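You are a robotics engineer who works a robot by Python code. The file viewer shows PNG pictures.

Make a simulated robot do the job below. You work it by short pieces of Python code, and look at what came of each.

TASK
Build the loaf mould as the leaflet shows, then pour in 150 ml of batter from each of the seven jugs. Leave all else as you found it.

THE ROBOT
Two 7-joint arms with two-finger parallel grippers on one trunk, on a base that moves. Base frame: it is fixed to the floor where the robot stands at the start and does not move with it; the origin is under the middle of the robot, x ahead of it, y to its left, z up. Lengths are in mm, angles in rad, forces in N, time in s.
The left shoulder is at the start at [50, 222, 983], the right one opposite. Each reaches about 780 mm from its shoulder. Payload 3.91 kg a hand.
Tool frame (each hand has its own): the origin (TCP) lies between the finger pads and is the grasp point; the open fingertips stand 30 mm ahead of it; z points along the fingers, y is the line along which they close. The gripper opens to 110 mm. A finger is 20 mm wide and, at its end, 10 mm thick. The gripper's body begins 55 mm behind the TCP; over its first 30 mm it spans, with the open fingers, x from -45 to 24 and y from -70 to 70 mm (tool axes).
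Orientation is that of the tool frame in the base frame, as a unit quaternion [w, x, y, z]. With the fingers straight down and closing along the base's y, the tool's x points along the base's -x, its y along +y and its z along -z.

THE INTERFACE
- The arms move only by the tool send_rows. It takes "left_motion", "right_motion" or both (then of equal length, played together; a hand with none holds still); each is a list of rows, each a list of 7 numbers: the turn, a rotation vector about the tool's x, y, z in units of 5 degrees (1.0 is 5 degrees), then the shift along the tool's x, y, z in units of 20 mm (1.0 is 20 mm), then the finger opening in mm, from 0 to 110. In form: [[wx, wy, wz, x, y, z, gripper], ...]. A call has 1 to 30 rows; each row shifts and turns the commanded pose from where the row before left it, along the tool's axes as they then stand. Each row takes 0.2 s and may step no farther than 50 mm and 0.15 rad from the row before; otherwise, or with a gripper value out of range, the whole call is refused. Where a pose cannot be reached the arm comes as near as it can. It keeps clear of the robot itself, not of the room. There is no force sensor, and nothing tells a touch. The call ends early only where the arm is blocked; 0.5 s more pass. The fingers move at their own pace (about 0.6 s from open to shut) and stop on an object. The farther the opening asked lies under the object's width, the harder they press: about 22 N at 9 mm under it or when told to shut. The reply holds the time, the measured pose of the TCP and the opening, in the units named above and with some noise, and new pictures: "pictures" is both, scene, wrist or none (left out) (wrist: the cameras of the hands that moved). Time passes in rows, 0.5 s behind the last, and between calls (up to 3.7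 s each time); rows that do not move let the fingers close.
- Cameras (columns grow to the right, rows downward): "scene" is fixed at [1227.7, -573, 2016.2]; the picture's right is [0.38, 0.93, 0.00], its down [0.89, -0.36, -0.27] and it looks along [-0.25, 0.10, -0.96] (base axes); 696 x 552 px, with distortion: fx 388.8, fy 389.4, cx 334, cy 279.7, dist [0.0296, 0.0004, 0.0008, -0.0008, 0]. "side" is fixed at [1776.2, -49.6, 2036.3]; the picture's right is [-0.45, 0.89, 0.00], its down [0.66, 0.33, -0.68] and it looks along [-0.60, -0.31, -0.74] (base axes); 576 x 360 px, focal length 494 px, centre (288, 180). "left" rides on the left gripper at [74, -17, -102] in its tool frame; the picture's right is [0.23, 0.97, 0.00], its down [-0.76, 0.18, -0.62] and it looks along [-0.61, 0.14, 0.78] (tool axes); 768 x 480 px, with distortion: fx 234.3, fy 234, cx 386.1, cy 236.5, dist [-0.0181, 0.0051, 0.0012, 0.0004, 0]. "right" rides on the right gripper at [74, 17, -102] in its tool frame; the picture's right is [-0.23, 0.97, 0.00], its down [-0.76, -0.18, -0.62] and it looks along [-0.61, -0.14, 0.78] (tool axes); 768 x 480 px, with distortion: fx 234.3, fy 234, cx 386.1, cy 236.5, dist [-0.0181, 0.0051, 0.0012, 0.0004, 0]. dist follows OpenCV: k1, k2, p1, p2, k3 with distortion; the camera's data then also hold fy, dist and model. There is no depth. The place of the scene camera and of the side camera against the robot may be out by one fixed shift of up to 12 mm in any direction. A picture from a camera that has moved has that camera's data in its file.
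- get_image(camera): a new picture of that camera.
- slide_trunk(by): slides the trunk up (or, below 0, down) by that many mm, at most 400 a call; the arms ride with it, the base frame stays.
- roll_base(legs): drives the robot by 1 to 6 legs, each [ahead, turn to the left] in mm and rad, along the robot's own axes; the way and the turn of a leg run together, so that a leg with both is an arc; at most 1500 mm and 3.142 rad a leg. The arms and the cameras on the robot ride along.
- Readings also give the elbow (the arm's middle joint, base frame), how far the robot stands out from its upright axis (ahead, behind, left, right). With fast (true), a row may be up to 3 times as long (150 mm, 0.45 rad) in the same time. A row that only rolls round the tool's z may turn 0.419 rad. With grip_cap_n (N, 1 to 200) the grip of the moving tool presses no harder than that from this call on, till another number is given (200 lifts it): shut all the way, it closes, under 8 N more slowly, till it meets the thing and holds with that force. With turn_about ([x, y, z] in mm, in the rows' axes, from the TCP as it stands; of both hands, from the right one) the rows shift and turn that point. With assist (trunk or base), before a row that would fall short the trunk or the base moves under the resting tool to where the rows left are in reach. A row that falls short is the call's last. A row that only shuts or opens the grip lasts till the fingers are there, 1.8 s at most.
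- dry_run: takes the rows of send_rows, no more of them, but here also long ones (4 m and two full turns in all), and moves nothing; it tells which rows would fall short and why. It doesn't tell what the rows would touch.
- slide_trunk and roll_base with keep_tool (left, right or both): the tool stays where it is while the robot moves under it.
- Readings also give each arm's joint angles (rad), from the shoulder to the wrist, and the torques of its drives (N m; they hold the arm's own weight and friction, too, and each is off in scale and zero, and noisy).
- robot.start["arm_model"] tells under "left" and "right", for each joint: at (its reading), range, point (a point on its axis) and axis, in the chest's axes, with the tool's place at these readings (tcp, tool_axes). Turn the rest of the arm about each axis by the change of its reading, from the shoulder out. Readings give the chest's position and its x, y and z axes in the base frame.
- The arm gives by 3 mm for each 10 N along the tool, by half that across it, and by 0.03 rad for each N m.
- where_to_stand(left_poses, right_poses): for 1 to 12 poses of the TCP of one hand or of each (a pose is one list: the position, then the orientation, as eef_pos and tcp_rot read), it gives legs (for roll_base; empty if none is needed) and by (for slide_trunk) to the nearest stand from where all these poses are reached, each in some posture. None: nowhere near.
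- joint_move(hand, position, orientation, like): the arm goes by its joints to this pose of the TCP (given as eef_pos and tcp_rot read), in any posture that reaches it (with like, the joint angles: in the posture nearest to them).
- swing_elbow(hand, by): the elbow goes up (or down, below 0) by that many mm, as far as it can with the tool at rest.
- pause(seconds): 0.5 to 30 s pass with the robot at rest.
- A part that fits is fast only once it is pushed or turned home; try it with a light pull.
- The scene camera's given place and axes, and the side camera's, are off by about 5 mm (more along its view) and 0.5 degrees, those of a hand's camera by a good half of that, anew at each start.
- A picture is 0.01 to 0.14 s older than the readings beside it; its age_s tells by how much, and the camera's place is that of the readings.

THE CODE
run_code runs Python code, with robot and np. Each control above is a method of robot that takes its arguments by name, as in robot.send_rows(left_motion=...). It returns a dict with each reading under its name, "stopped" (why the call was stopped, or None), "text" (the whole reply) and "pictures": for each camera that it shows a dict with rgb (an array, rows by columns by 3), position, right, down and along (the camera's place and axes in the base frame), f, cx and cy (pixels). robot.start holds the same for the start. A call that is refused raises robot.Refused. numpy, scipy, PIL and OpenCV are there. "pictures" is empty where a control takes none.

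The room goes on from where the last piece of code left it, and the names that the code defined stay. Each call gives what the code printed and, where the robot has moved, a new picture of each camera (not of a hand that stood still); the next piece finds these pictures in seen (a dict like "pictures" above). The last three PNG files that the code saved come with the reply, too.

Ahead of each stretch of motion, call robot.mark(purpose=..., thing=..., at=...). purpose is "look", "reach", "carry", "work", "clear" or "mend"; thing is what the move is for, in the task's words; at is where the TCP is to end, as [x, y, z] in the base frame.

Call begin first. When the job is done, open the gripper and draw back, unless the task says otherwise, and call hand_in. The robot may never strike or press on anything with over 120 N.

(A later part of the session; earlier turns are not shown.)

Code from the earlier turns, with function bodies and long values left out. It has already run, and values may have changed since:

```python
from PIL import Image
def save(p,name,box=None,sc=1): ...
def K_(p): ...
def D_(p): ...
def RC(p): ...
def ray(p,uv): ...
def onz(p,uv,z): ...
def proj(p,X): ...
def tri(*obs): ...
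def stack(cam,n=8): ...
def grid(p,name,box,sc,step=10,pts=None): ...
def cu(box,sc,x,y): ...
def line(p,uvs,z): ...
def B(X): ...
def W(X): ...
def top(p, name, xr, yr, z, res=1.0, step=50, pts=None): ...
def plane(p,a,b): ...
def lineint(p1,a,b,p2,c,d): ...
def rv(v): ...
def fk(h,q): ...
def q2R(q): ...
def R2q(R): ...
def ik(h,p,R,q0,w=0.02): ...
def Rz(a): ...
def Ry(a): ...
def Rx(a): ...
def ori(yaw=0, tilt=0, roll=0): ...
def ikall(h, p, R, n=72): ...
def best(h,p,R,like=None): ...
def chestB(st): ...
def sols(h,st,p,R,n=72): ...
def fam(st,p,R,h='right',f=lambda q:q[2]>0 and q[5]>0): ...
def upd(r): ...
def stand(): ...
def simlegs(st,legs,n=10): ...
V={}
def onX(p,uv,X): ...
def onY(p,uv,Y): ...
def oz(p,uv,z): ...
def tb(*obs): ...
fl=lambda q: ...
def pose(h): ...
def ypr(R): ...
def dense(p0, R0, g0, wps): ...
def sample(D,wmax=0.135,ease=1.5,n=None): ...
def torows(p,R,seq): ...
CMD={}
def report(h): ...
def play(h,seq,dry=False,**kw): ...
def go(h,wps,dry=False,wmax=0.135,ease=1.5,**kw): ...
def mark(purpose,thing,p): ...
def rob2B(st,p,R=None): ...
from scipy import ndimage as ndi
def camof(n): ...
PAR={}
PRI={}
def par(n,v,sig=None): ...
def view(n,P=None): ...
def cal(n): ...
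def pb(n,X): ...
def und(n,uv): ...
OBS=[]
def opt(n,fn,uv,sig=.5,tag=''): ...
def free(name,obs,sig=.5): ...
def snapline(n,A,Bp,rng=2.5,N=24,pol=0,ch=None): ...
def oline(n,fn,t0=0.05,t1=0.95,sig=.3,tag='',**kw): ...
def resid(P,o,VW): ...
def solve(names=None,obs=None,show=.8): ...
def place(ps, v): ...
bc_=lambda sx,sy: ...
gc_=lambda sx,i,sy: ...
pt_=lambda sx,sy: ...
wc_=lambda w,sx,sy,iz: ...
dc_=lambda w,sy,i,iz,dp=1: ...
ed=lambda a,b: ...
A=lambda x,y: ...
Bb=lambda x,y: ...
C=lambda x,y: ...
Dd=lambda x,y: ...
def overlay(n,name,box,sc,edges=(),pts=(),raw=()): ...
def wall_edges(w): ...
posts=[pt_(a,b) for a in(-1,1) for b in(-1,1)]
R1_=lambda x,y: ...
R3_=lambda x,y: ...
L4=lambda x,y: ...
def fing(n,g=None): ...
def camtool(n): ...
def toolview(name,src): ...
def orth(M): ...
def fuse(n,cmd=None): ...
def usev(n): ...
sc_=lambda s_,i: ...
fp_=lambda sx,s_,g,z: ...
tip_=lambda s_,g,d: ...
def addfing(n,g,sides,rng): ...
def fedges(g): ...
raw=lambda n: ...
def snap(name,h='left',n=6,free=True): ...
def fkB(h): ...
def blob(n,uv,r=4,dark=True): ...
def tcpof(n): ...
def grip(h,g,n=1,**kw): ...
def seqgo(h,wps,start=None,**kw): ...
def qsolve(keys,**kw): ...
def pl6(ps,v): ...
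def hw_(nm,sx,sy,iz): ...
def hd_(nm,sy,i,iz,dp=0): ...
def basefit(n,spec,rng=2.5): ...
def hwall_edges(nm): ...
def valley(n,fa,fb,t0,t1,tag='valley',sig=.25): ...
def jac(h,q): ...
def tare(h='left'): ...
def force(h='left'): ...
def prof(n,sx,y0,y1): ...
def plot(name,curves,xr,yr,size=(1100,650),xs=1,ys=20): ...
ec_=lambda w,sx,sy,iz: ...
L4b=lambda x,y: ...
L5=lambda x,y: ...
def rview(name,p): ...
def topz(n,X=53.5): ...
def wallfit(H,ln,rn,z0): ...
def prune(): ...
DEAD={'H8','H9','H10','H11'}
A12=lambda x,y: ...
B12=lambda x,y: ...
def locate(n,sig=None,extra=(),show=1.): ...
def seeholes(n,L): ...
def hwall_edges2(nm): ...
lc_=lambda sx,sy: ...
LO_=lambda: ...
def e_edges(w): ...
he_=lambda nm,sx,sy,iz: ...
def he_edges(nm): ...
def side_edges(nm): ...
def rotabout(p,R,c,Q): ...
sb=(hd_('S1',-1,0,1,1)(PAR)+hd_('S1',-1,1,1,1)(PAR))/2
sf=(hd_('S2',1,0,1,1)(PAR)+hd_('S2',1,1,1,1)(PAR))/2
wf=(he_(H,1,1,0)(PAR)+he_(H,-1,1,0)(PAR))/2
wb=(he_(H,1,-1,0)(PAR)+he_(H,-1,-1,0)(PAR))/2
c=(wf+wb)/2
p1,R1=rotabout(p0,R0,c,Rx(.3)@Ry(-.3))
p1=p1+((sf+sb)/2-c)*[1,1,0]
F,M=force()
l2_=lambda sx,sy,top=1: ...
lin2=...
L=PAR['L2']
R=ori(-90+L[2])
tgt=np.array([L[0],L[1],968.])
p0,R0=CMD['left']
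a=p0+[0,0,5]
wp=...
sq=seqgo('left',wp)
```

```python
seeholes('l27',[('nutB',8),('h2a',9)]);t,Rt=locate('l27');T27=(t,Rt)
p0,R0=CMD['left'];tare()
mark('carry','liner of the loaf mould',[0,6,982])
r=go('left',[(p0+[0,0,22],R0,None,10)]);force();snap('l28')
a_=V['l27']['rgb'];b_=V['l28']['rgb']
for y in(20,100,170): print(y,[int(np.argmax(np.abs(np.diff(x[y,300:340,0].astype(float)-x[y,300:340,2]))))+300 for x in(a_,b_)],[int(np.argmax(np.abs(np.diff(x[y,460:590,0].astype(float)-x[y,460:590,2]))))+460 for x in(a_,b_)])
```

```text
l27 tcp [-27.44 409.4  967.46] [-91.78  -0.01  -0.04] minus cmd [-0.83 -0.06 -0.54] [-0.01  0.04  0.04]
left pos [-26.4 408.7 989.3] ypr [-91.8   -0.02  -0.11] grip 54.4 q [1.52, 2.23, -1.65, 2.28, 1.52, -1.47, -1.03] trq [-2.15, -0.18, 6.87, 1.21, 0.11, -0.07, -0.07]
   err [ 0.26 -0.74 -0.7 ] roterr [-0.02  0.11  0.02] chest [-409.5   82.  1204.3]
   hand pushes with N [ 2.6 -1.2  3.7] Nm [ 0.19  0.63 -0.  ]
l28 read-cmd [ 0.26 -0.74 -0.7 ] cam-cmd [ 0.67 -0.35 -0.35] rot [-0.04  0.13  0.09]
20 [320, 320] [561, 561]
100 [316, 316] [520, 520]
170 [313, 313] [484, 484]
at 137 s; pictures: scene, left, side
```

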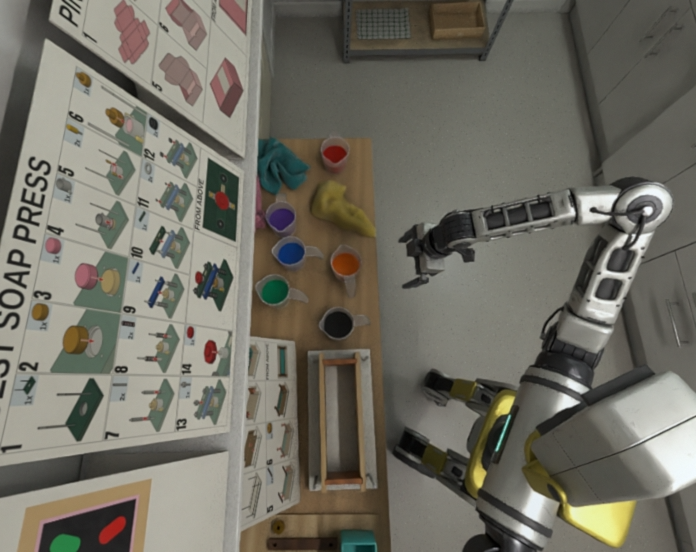

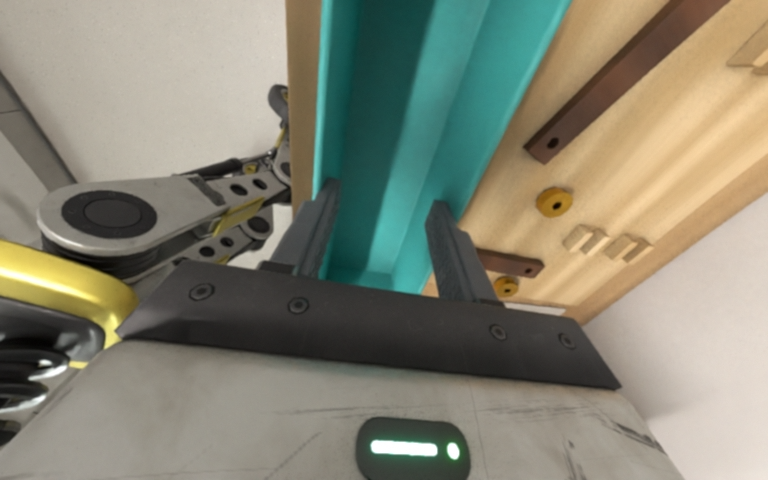

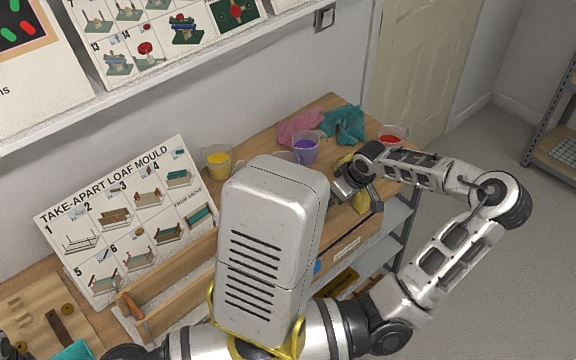

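```python
b=PAR['base'];R=ori(-90+b[2]-.05);hov=np.array([-.2,5.9,1082.5])
p0,R0=CMD['left']
wp=[(p0+[4,0,95],None,None,28,25),([-3,350,1098],R,None,30,30),(hov+[0,25,17],R,None,34,18),(hov,R,None,10)]
go('left',wp,dry=True)
r=go('left',wp);snap('l29');snap('r29','right');tare()
PAR['ldim'][0]=40.3
hl_=lambda nm,sx,sy,iz:(lambda P:pl6(P[nm],[sx*P['ldim'][0],sy*P['ldim'][1],iz*86.7]))
def hl_edges(nm): return [ed(hl_(nm,s_,-1,1),hl_(nm,s_,1,1)) for s_ in(-1,1)]+[ed(hl_(nm,-1,-1,i),hl_(nm,1,-1,i)) for i in(0,1)]+[ed(hl_(nm,s_,-1,0),hl_(nm,s_,-1,1)) for s_ in(-1,1)]+[ed(hl_(nm,-1,-1,0),hl_(nm,-1,1,0))]
t,Rt=tcpof('l29');par('HL',np.r_[t-[0,0,99.1],0,0,0],[1.,1.5,1.2,.5,.5,.5])
overlay('l29','a.png',(250,0,620,320),4,side_edges('S1')+side_edges('S2')+hl_edges('HL'),posts)
overlay('r29','b.png',(490,100,768,300),5.3,side_edges('S1')+side_edges('S2')+hl_edges('HL'),posts)
```

```text
19 rows every row is in reach
left pos [   0.1    5.  1081.9] ypr [-90.16   0.2   -0.15] grip 54.4 q [1.57, 0.7, -1.33, 1.95, 1.66, -1.79, 0.21] trq [16.54, -0.27, 7.47, 0.19, 0.01, 0.07, -0.01]
   err [ 0.27 -0.91 -0.6 ] roterr [ 0.21  0.15 -0.15] chest [-409.8   81.3 1202.6]
l29 read-cmd [ 0.27 -0.91 -0.6 ] cam-cmd [ 0.72 -2.18 -0.37] rot [ 0.19  0.15 -0.18]
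at 151 s; pictures: scene, left, side, a.png, b.png
```

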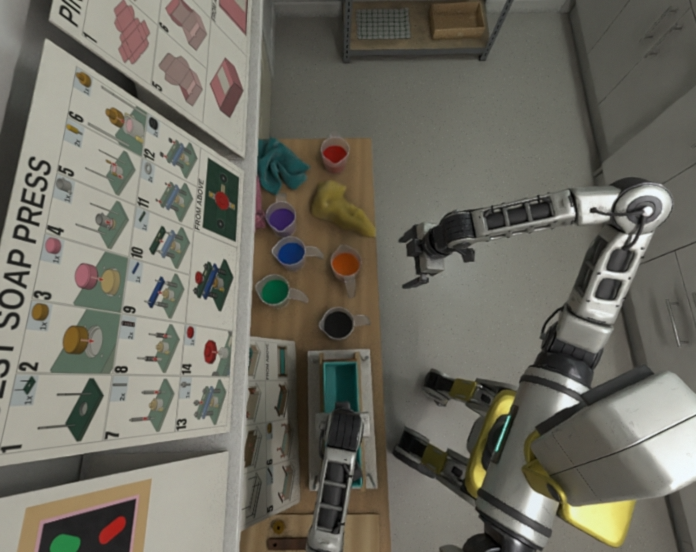

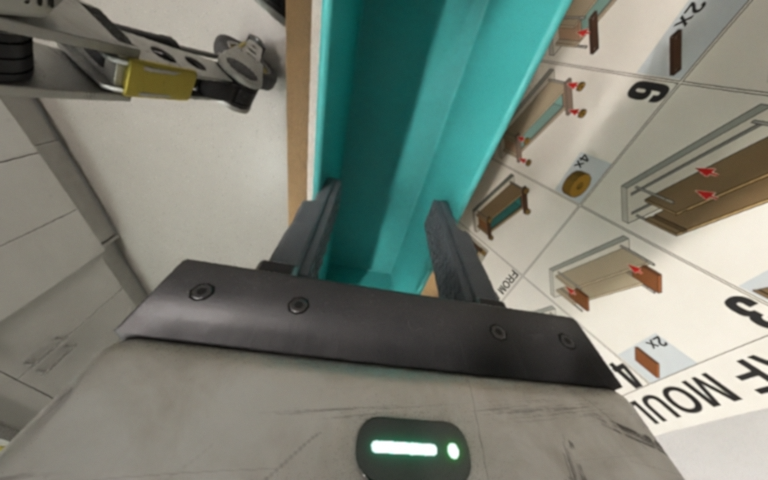

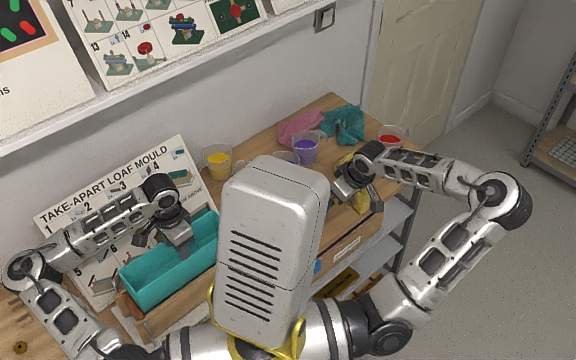

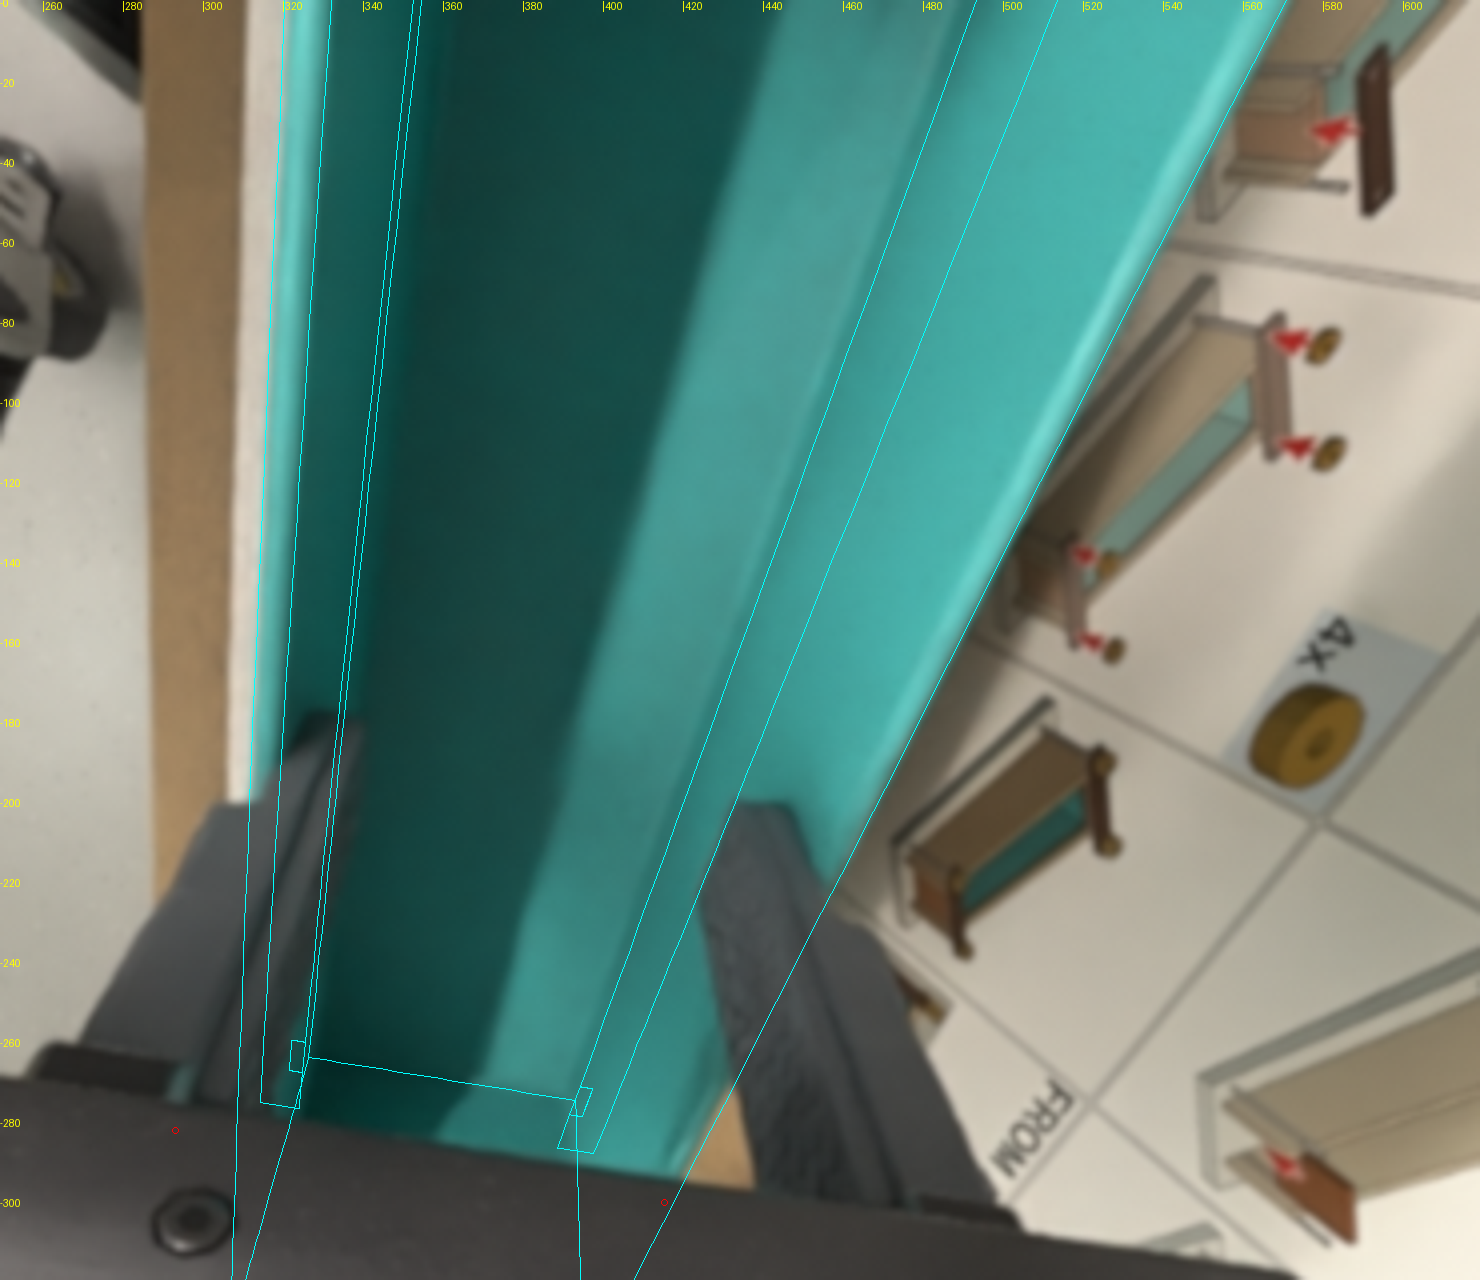

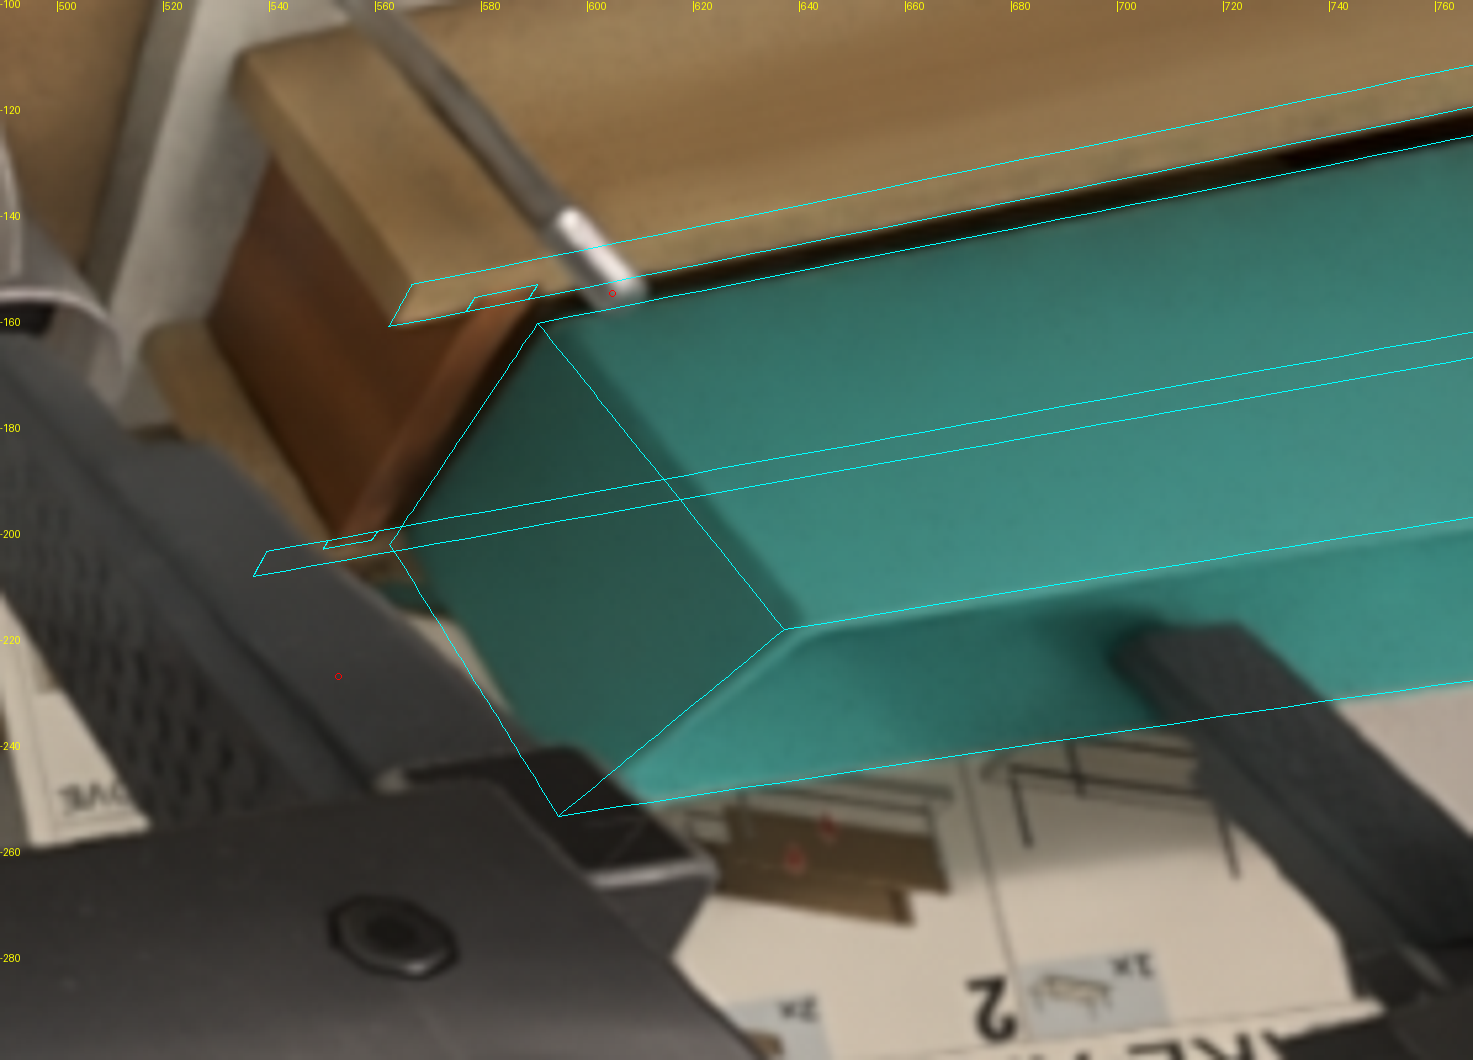

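```python
n='r29';H='HL'
basefit(n,[('be',-1,0,.05,.6)],rng=1.8)
oline(n,ed(hw_('S2',-1,-1,1),hw_('S2',-1,1,1)),.3,.8,rng=1.5,tag='S top');oline(n,ed(hw_('S2',-1,1,0),hw_('S2',-1,1,1)),.15,.35,rng=1.8,tag='S end',N=8);opt(n,pt_(-1,-1),cu((490,100),5.3,617,292),1.,'pt')
oline(n,ed(hl_(H,-1,-1,0),hl_(H,-1,1,0)),.15,.6,rng=1.5,tag='hl');oline(n,ed(hl_(H,-1,-1,0),hl_(H,-1,-1,1)),.15,.9,rng=3,tag='hl');oline(n,ed(hl_(H,1,-1,0),hl_(H,1,-1,1)),.33,.6,rng=3,tag='hl',N=10)
oline(n,ed(hl_(H,-1,-1,0),hl_(H,1,-1,0)),.1,.8,rng=2,tag='hl',sig=.6);oline(n,ed(hl_(H,1,-1,1),hl_(H,1,1,1)),.12,.45,rng=2,tag='hl')
n='l29';basefit(n,[('b',-1,0,.35,.75)],rng=3)
oline(n,ed(hl_(H,-1,-1,1),hl_(H,-1,1,1)),.5,.72,rng=2.5,tag='hl');oline(n,ed(hl_(H,1,-1,1),hl_(H,1,1,1)),.5,.72,rng=2.5,tag='hl')
solve(['v_l29','v_r29',H],[o for o in OBS if o['n'] in('l29','r29')],show=.4);print(tcpof('l29')[0])
im=Image.fromarray(stack('side',8)['rgb']).crop((100,190,230,350)).resize((910,1120),Image.LANCZOS);im.save('a.png')
```

```text
no edge r29 hl
  res r29 S end (np.float64(-0.15), np.float64(0.4))
  res r29 pt [0.6 0.2]
  res r29 hl (np.float64(0.22), np.float64(1.83))
  res r29 hl (np.float64(-0.52), np.float64(0.08))
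HL [  0.05   4.94 982.95   0.03   0.23  -0.07] +- [0.55 0.6  0.34 0.24 0.41 0.21]
[   0.32    4.86 1082.24]
at 157 s; pictures: a.png
```

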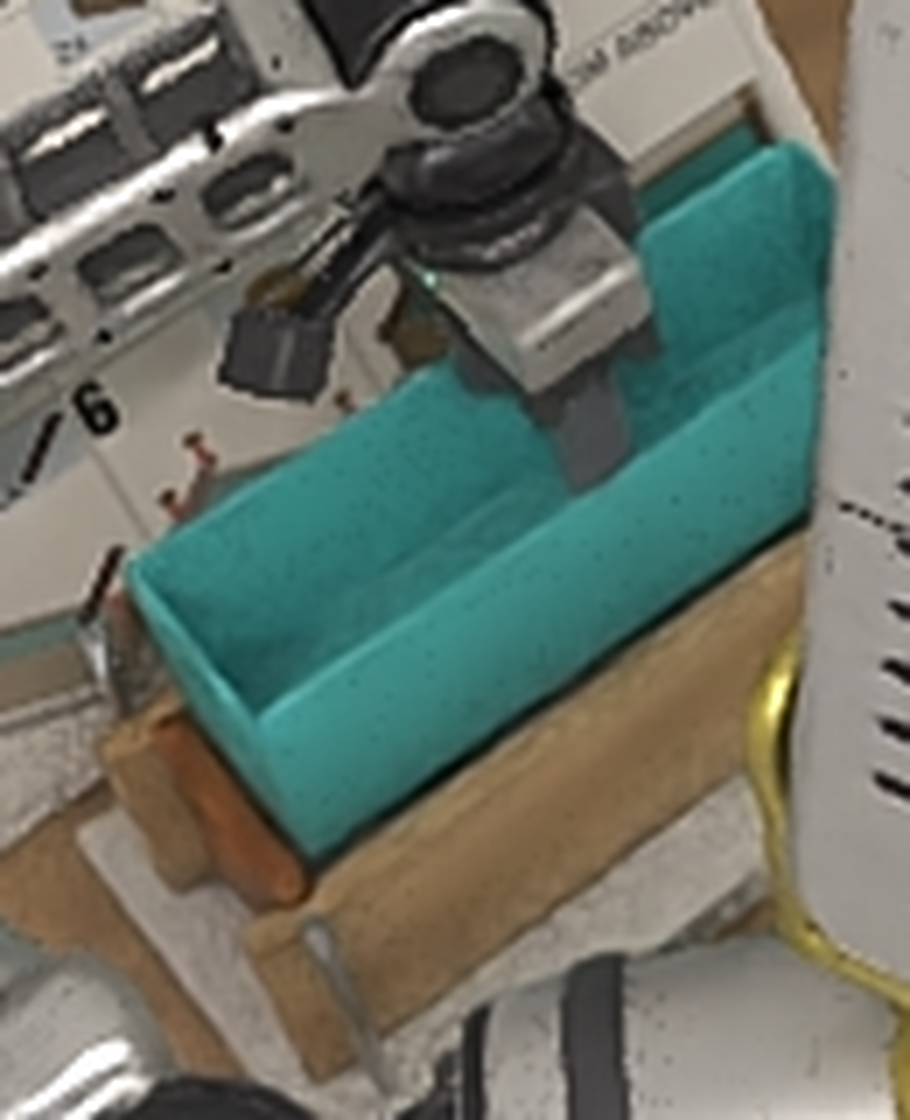

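```python
p0,R0=CMD['left'];R1=Rz(.08)@R0;p1=p0+[-.3,.3,0]
mark('work','liner of the loaf mould',[0,6,982])
r=play('left',[(p1+[0,0,-z],R1,64) for z in(1.5,3.5,5.5,7.5,10,12)]);F,M=force();snap('l30',free=False);snap('r30','right')
for y in(20,100,170): print(y,[int(np.argmax(np.abs(np.diff(x[y,300:340,0].astype(float)-x[y,300:340,2]))))+300 for x in(V['l29']['rgb'],V['l30']['rgb'])])
PAR['HL30']=PAR['HL']+[-.3,.3,-12,0,0,.08];DEAD.add('HL30')
overlay('r30','b.png',(490,100,768,300),5.3,hl_edges('HL30')[:2],posts)
```

```text
left pos [   0.5    5.5 1071.6] ypr [-90.16   0.11  -0.02] grip 54.4 q [1.54, 0.7, -1.34, 1.96, 1.64, -1.77, 0.21] trq [16.41, -0.53, 7.61, -0.01, 0.06, -0.01, -0.12]
   err [ 1.03 -0.72  1.1 ] roterr [ 0.11  0.02 -0.23] chest [-409.8   81.3 1202.6]
   hand pushes with N [ 0.9 -1.3  0.6] Nm [ 0.32  0.19 -0.11]
l30 read-cmd [ 1.03 -0.72  1.1 ] cam-cmd [ 0.64 -1.29  0.63] rot [ 0.07  0.08 -0.27]
20 [320, 320]
100 [316, 316]
170 [313, 313]
at 167 s; pictures: scene, left, side, b.png
```

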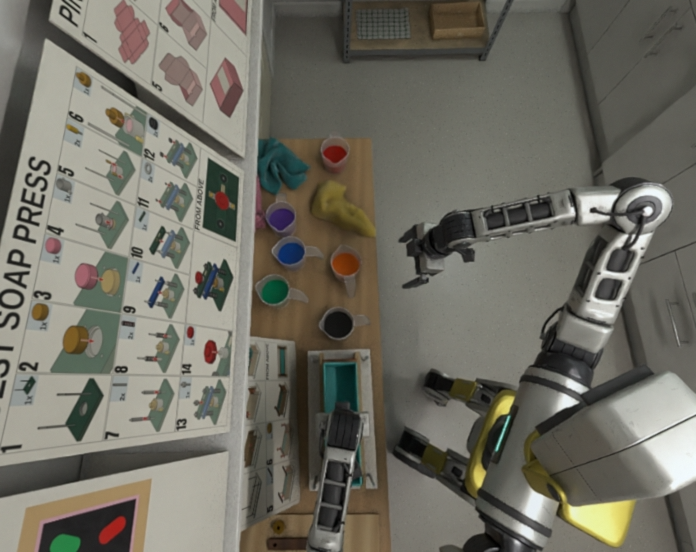

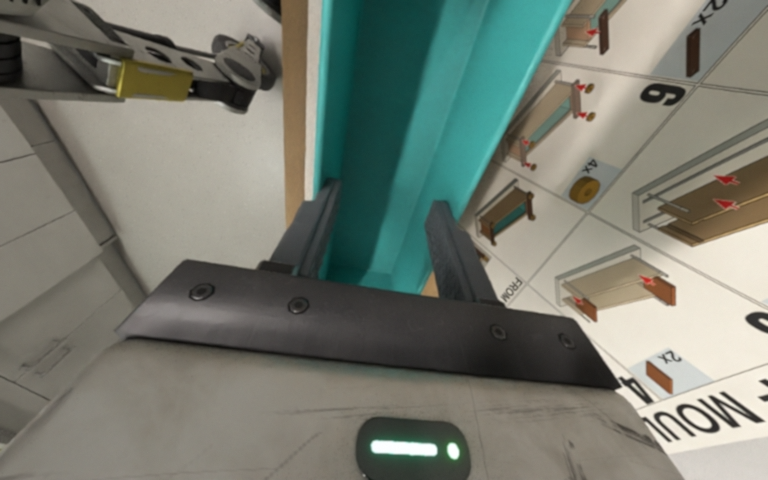

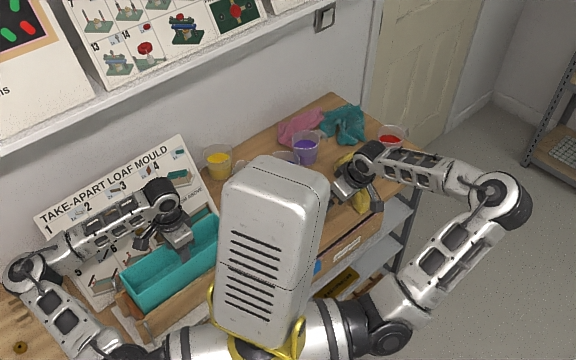

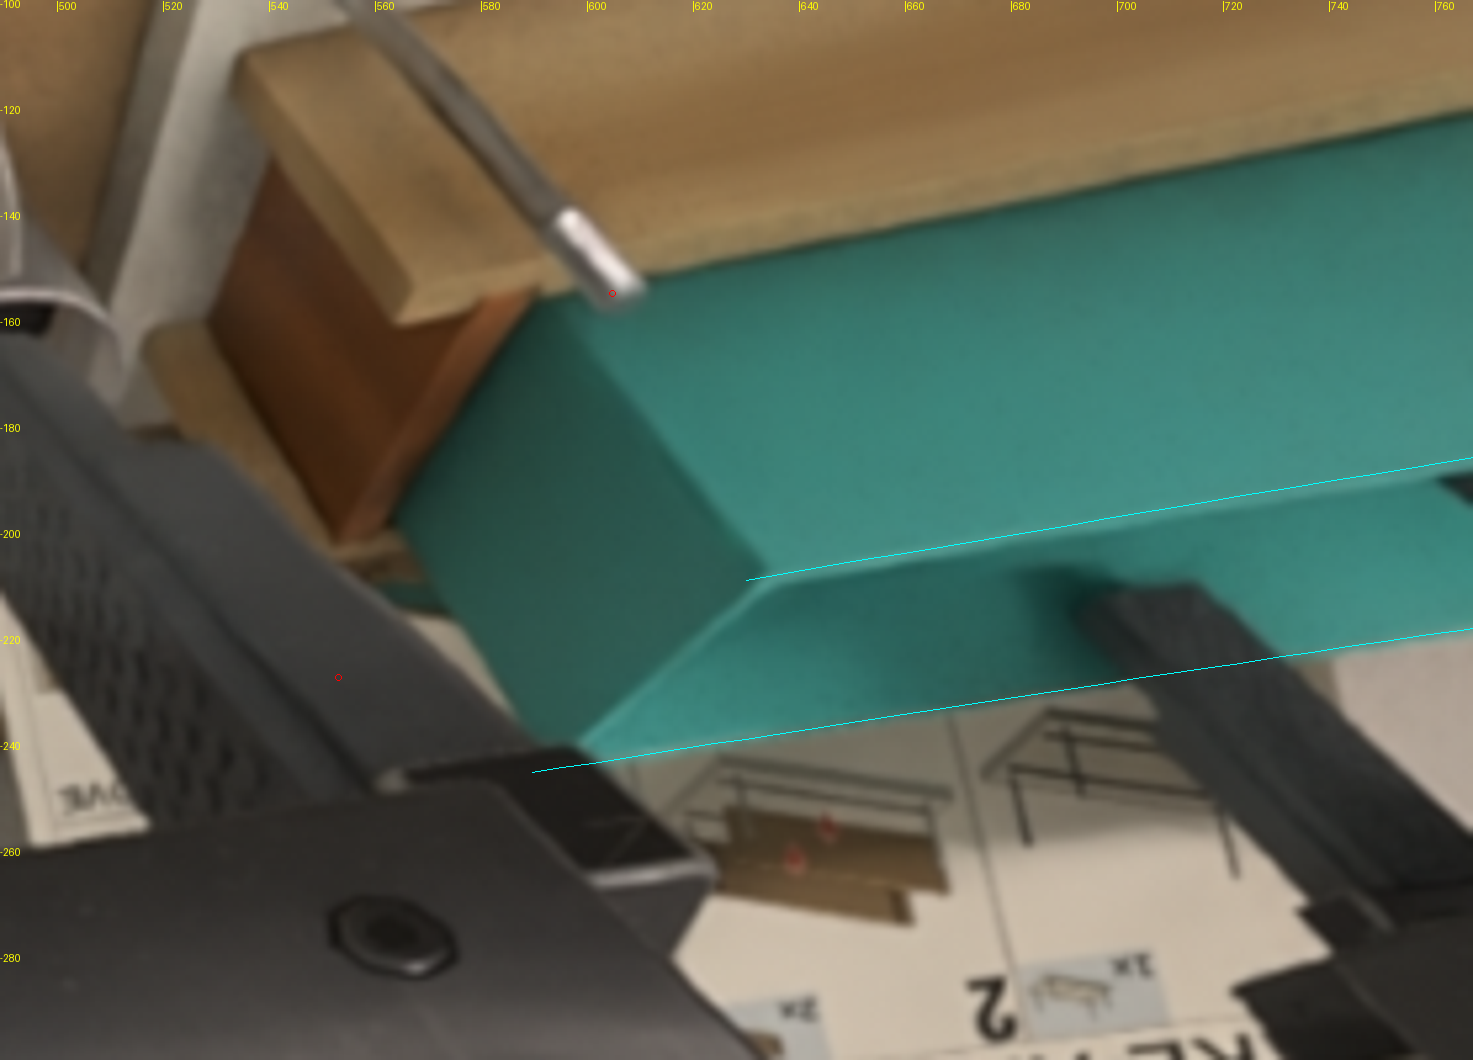

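```python
p0,R0=CMD['left'];a=np.array([p0[0]-.3,p0[1]+.2,982.2])
r=go('left',[(a+[0,0,8],R0,None,11,3),(a-[0,0,2.2],R0,None,3.5)],ease=1.5);force();snap('l31',free=False);snap('r31','right')
PAR['HL30']=np.array([-.2,5.9,883,0,0,0.])
overlay('r31','b.png',(490,100,768,300),5.3,hl_edges('HL30')[1:2],posts)
```

```text
left pos [ -1.6   6.4 982.8] ypr [-90.16   0.09  -0.13] grip 54.4 q [1.41, 0.72, -1.48, 1.98, 1.46, -1.61, 0.19] trq [11.72, -0.02, 4.93, 0.9, -0.23, 0.27, -0.13]
   err [-0.82 -0.02  2.8 ] roterr [ 0.09  0.13 -0.23] chest [-411.6   81.5 1199.6]
   hand pushes with N [ -2.8   3.8 -11.7] Nm [-1.01 -0.7  -0.12]
l31 read-cmd [-0.82 -0.02  2.8 ] cam-cmd [-0.13 -0.62  4.58] rot [ 0.1   0.03 -0.24]
at 179 s; pictures: scene, left, side, b.png
```

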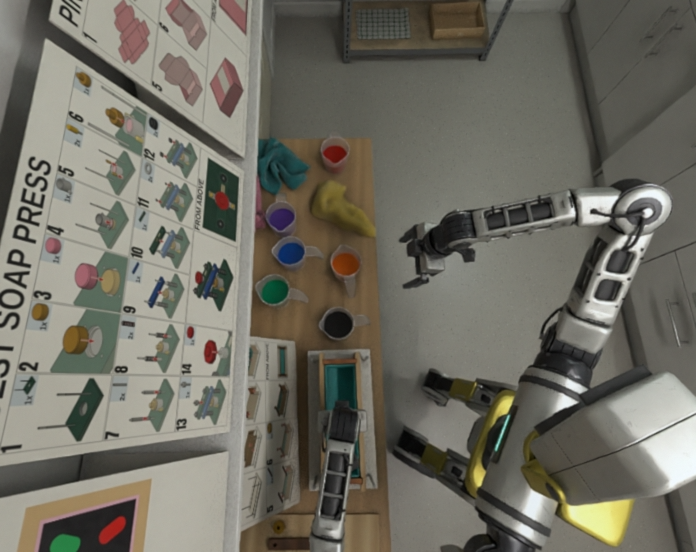

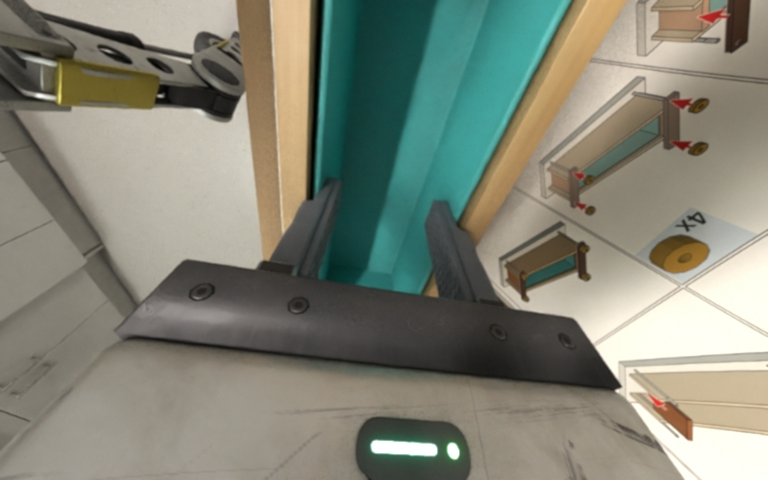

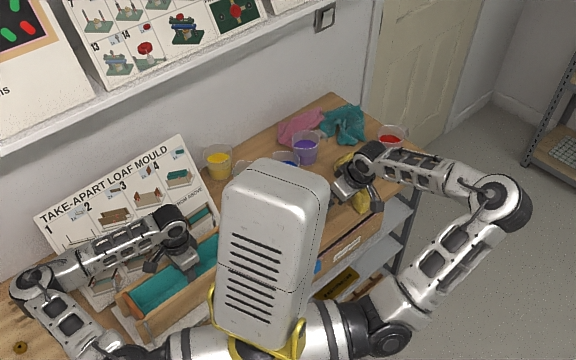

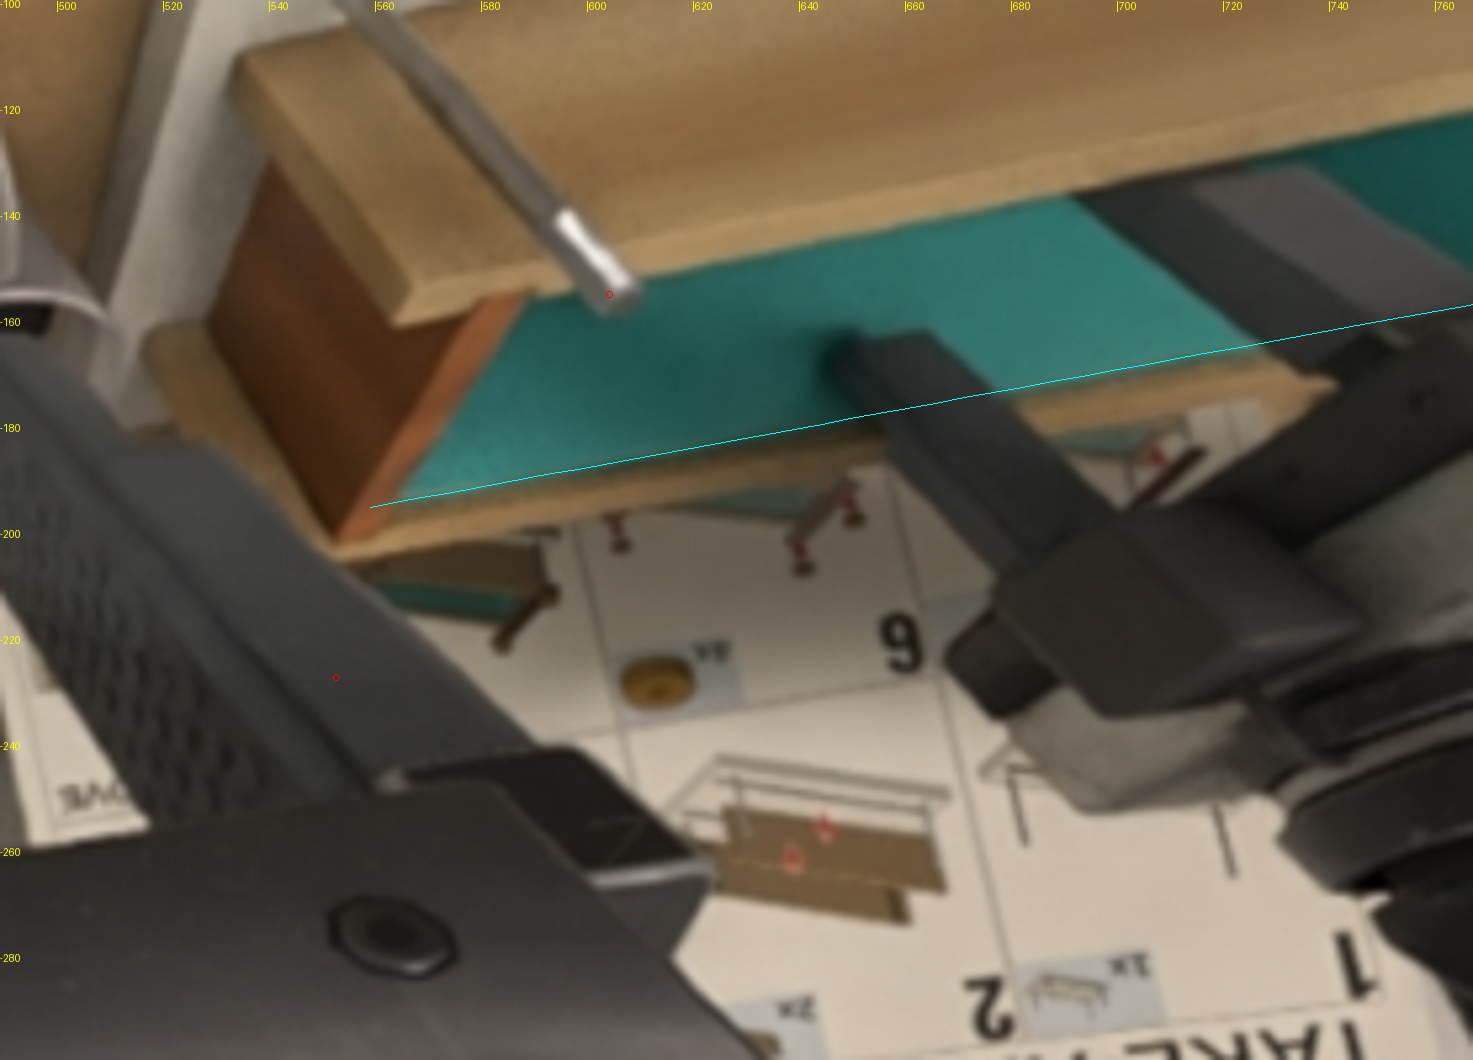

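```python
def fitring(n,cfn,r0,rng=2.5,ang=(0,360),N=28,tag='ring',sig=.3,rname=None,pol=0):
    c=cfn(PAR);pts=[];th=np.radians(np.linspace(ang[0],ang[1],N,endpoint=False));img=V[n]['rgb'].astype(float);s=np.arange(-rng-1,rng+1.01,.1)
    for a in th:
        e=np.array([np.cos(a),np.sin(a),0]);tt=np.array([-e[1],e[0],0]);u,u2,u3=pb(n,[c+r0*e,c+r0*e+.05*tt,c+(r0+.05)*e]);d=(u2-u)/np.linalg.norm(u2-u);nn=np.array([-d[1],d[0]]);nn*=np.sign(nn@(u3-u))
        q=u+s[:,None]*nn;pr=np.stack([ndi.map_coordinates(img[...,k],[q[:,1],q[:,0]],order=1,mode='nearest') for k in range(3)],1)
        g=ndi.gaussian_filter1d(pr,5,axis=0,order=1,mode='nearest')*10;g=np.linalg.norm(g,axis=1) if pol==0 else pol*g.sum(1);i=10+np.argmax(g[10:-10])
        if g[i]>3 and 10<i<len(s)-11: pts.append(u+s[i]*nn)
    if len(pts)<5: print('no ring',n,tag);return
    pts=np.array(pts);usev(n);OBS.append(dict(n=n,k='c',fn=cfn,r=rname,x=und(n,pts),uv=pts,sig=sig*np.sqrt(len(pts)/4),tag=tag))
_res0=resid
def resid(P,o,VW):
    if o['k']!='c': return _res0(P,o,VW)
    c,R=VW[o['n']];C=o['fn'](P);d=np.c_[o['x'],np.ones(len(o['x']))]@R.T;t=(C[2]-c[2])/d[:,2];X=c+d*t[:,None]
    return (np.linalg.norm(X[:,:2]-C[:2],axis=1)-o['r'](P))*V[o['n']]['f']/t
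par('rtop',[3.3],[.5]);PRI['v_l23']=PRI['v_l26']=(np.zeros(6),np.array([1.,1,1,.1,.1,.1]))
opt('l23',pt_(-1,1),cu((300,20),5,787,277),1.,'pt');opt('l26',pt_(-1,-1),cu((280,20),5,716,262),1.,'pt')
basefit('l23',[('b',-1,0,.82,.98),('be',1,0,.02,.1),('g',1,0,.55,.85)],rng=3);basefit('l26',[('b',-1,0,.03,.4),('be',-1,0,.03,.95),('g',1,0,.2,.6)],rng=3)
oline('l23',ed(hw_('S2',-1,-1,1),hw_('S2',-1,1,1)),.13,.4,rng=2.5,tag='S top');oline('l26',ed(hw_('S2',-1,-1,1),hw_('S2',-1,1,1)),.55,.87,rng=4,tag='S top')
oline('l23',ed(hw_('S2',-1,-1,1),hw_('S2',1,-1,1)),.1,.9,rng=2,tag='S end',N=8,sig=.6);oline('l26',ed(hw_('S2',-1,1,1),hw_('S2',1,1,1)),.1,.9,rng=2,tag='S end',N=8,sig=.6)
opt('l25',pt_(1,1),(625,288),1.2,'pt');opt('l26',pt_(1,1),(725,391),1.5,'pt')
NM=['v_l21','v_l25','v_l23','v_l26','post','base','S2','rtop','bdim']
solve(NM,show=9)
for n,f_ in(('l23',pt_(-1,1)),('l26',pt_(-1,-1)),('l21',pt_(-1,1)),('l25',pt_(-1,-1))):
    OBS[:]=[o for o in OBS if not(o['n']==n and o['tag']=='pt' and np.linalg.norm(o['fn'](PAR)-f_(PAR))<1)]
    fitring(n,f_,3.2,rng=2 if n in('l23','l26') else 1.3,rname=lambda P:P['rtop'][0],pol=-1)
solve(NM,show=9)
for n in('l23','l26','l21','l25'):
    for o in OBS:
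        if o['n']==n and o['tag'] in('ring','pt'): e=resid(PAR,o,{n:view(n)});print(n,o['tag'],e.mean().round(2),e.std().round(2))
print([p_(PAR) for p_ in posts])
overlay('l26','a.png',(380,35,460,105),12,[],posts,raw('l26')+[u for o in OBS if o['n']=='l26' and o['k']=='c' for u in o['uv']])
overlay('l27','b.png',(520,0,768,250),5,[],[PAR['h2a']])
```

```text
post [  71.1   147.74 1007.28] +- [0.14 0.15 0.43]
base [-0.81  5.43  0.08] +- [0.06 0.07 0.03]
S2 [-48.34   5.76 875.49   0.06   0.11 179.92] +- [0.16 0.26 0.22 0.1  0.29 0.06]
rtop [3.3] +- [0.5]
bdim [ 90.12 180.13 882.88] +- [0.1  0.09 0.09]
post [  70.99  147.88 1007.93] +- [0.11 0.09 0.39]
base [-0.81  5.42  0.08] +- [0.06 0.06 0.03]
S2 [-48.33   5.6  875.43   0.07   0.17 179.87] +- [0.15 0.25 0.22 0.1  0.28 0.06]
rtop [2.99] +- [0.03]
bdim [ 90.1  180.1  882.87] +- [0.1  0.09 0.09]
l23 ring 0.18 0.3
l26 pt -1.99 0.12
l26 ring 0.19 0.2
l21 ring -0.35 0.27
l25 pt -0.8 0.45
l25 ring -0.47 0.19
[array([ -71.6 , -142.55, 1007.93]), array([ -72.01,  153.2 , 1007.93]), array([  70.39, -142.36, 1007.93]), array([  69.98,  153.4 , 1007.93])]
at 179 s; pictures: a.png, b.png
```

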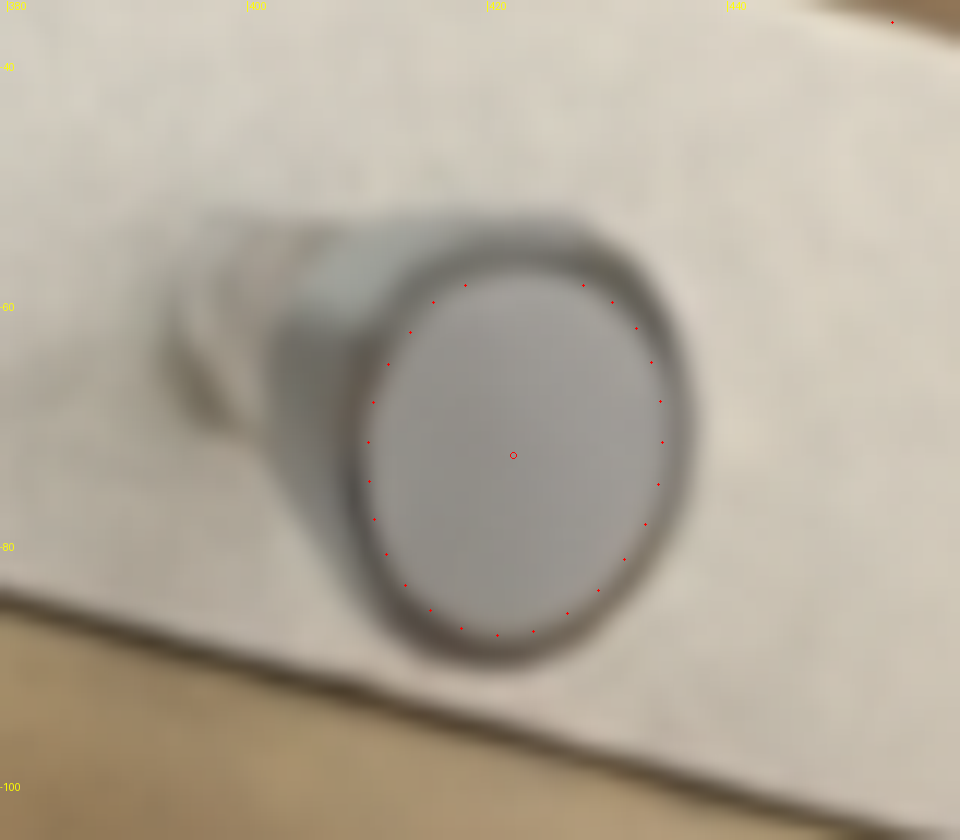

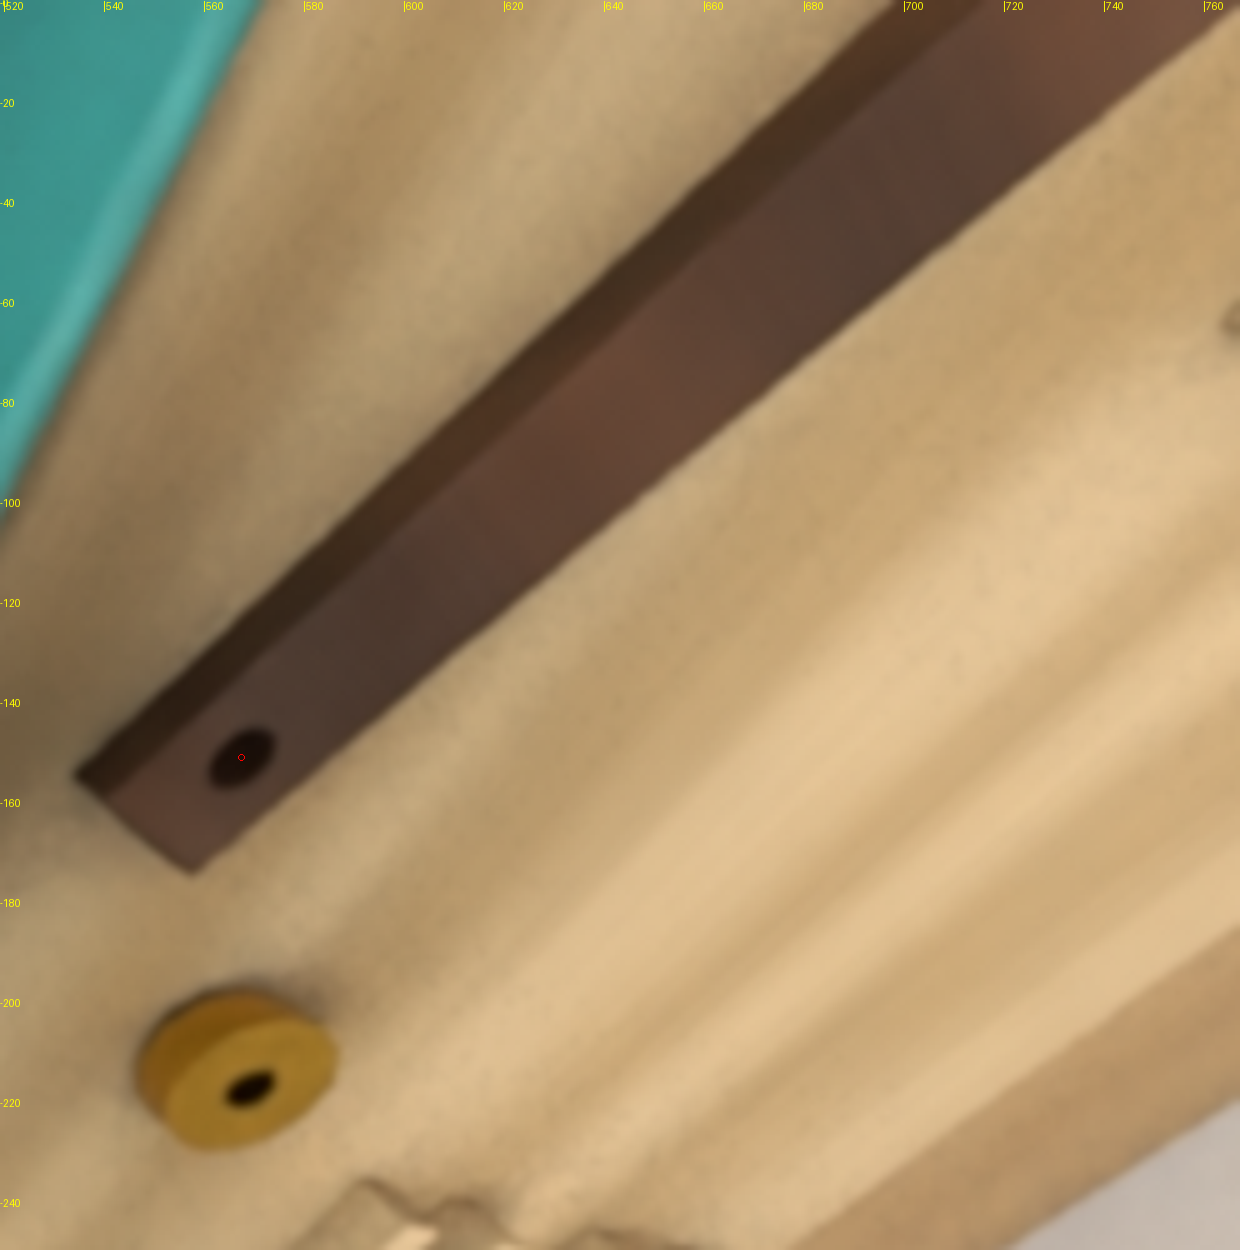

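```python
p0,R0=CMD['left'];a=p0+[0,0,2.8]
mark('clear','liner of the loaf mould',a+[0,0,70])
r=play('left',[(a,R0,64),(a,R0,40)])
ha,hb=PAR['h1a'],PAR['h1b'];c=(ha+hb)/2;yaw=np.degrees(np.arctan2(*(hb-ha)[1::-1]));R=ori(yaw);tgt=np.array([c[0],c[1],900.5]);print(tgt,yaw)
wp=[(a+[0,0,72],R0,40,22,25),([20,150,1062],ori(-50),None,36,50),([85,300,1050],ori(-6),None,36,45),(tgt+[0,0,60],R,None,30,20),(tgt+[0,0,22],R,None,20)]
sq=seqgo('left',wp);play('left',sq,dry=True)
mark('reach','clamp bar of the loaf mould',tgt)
r=play('left',sq);snap('l32');snap('r32','right')
overlay('l32','a.png',(250,0,560,300),4.3,[],[PAR['h1a'],PAR['h1b'],PAR['nutA'],PAR['nutB']])
```

```text
left pos [ -1.6   6.2 982.8] ypr [-89.82   0.     0.  ] grip 40.6 q [1.41, 0.72, -1.47, 1.98, 1.46, -1.61, 0.2] trq [15.14, -0.09, 6.68, 1.57, 0.05, 0.0, -0.12]
   err [-0.85 -0.24  0.  ] roterr [0.   0.   0.11] chest [-411.2   81.3 1199.4]
[106.8  306.43 900.5 ] -1.546549276888341
20 rows every row is in reach
left pos [106.4 305.6 923. ] ypr [-1.71  0.19  0.13] grip 40.6 q [1.17, 1.57, -1.46, 1.88, 1.48, -1.3, 0.81] trq [7.46, 3.13, 6.58, 1.18, 0.01, 0.02, -0.03]
   err [-0.43 -0.81  0.5 ] roterr [ 0.13  0.19 -0.16] chest [-411.1   81.4 1199.4]
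l32 read-cmd [-0.43 -0.81  0.5 ] cam-cmd [ 0.15 -1.76  0.44] rot [ 0.11  0.2  -0.22]
at 185 s; pictures: scene, left, side, a.png
```

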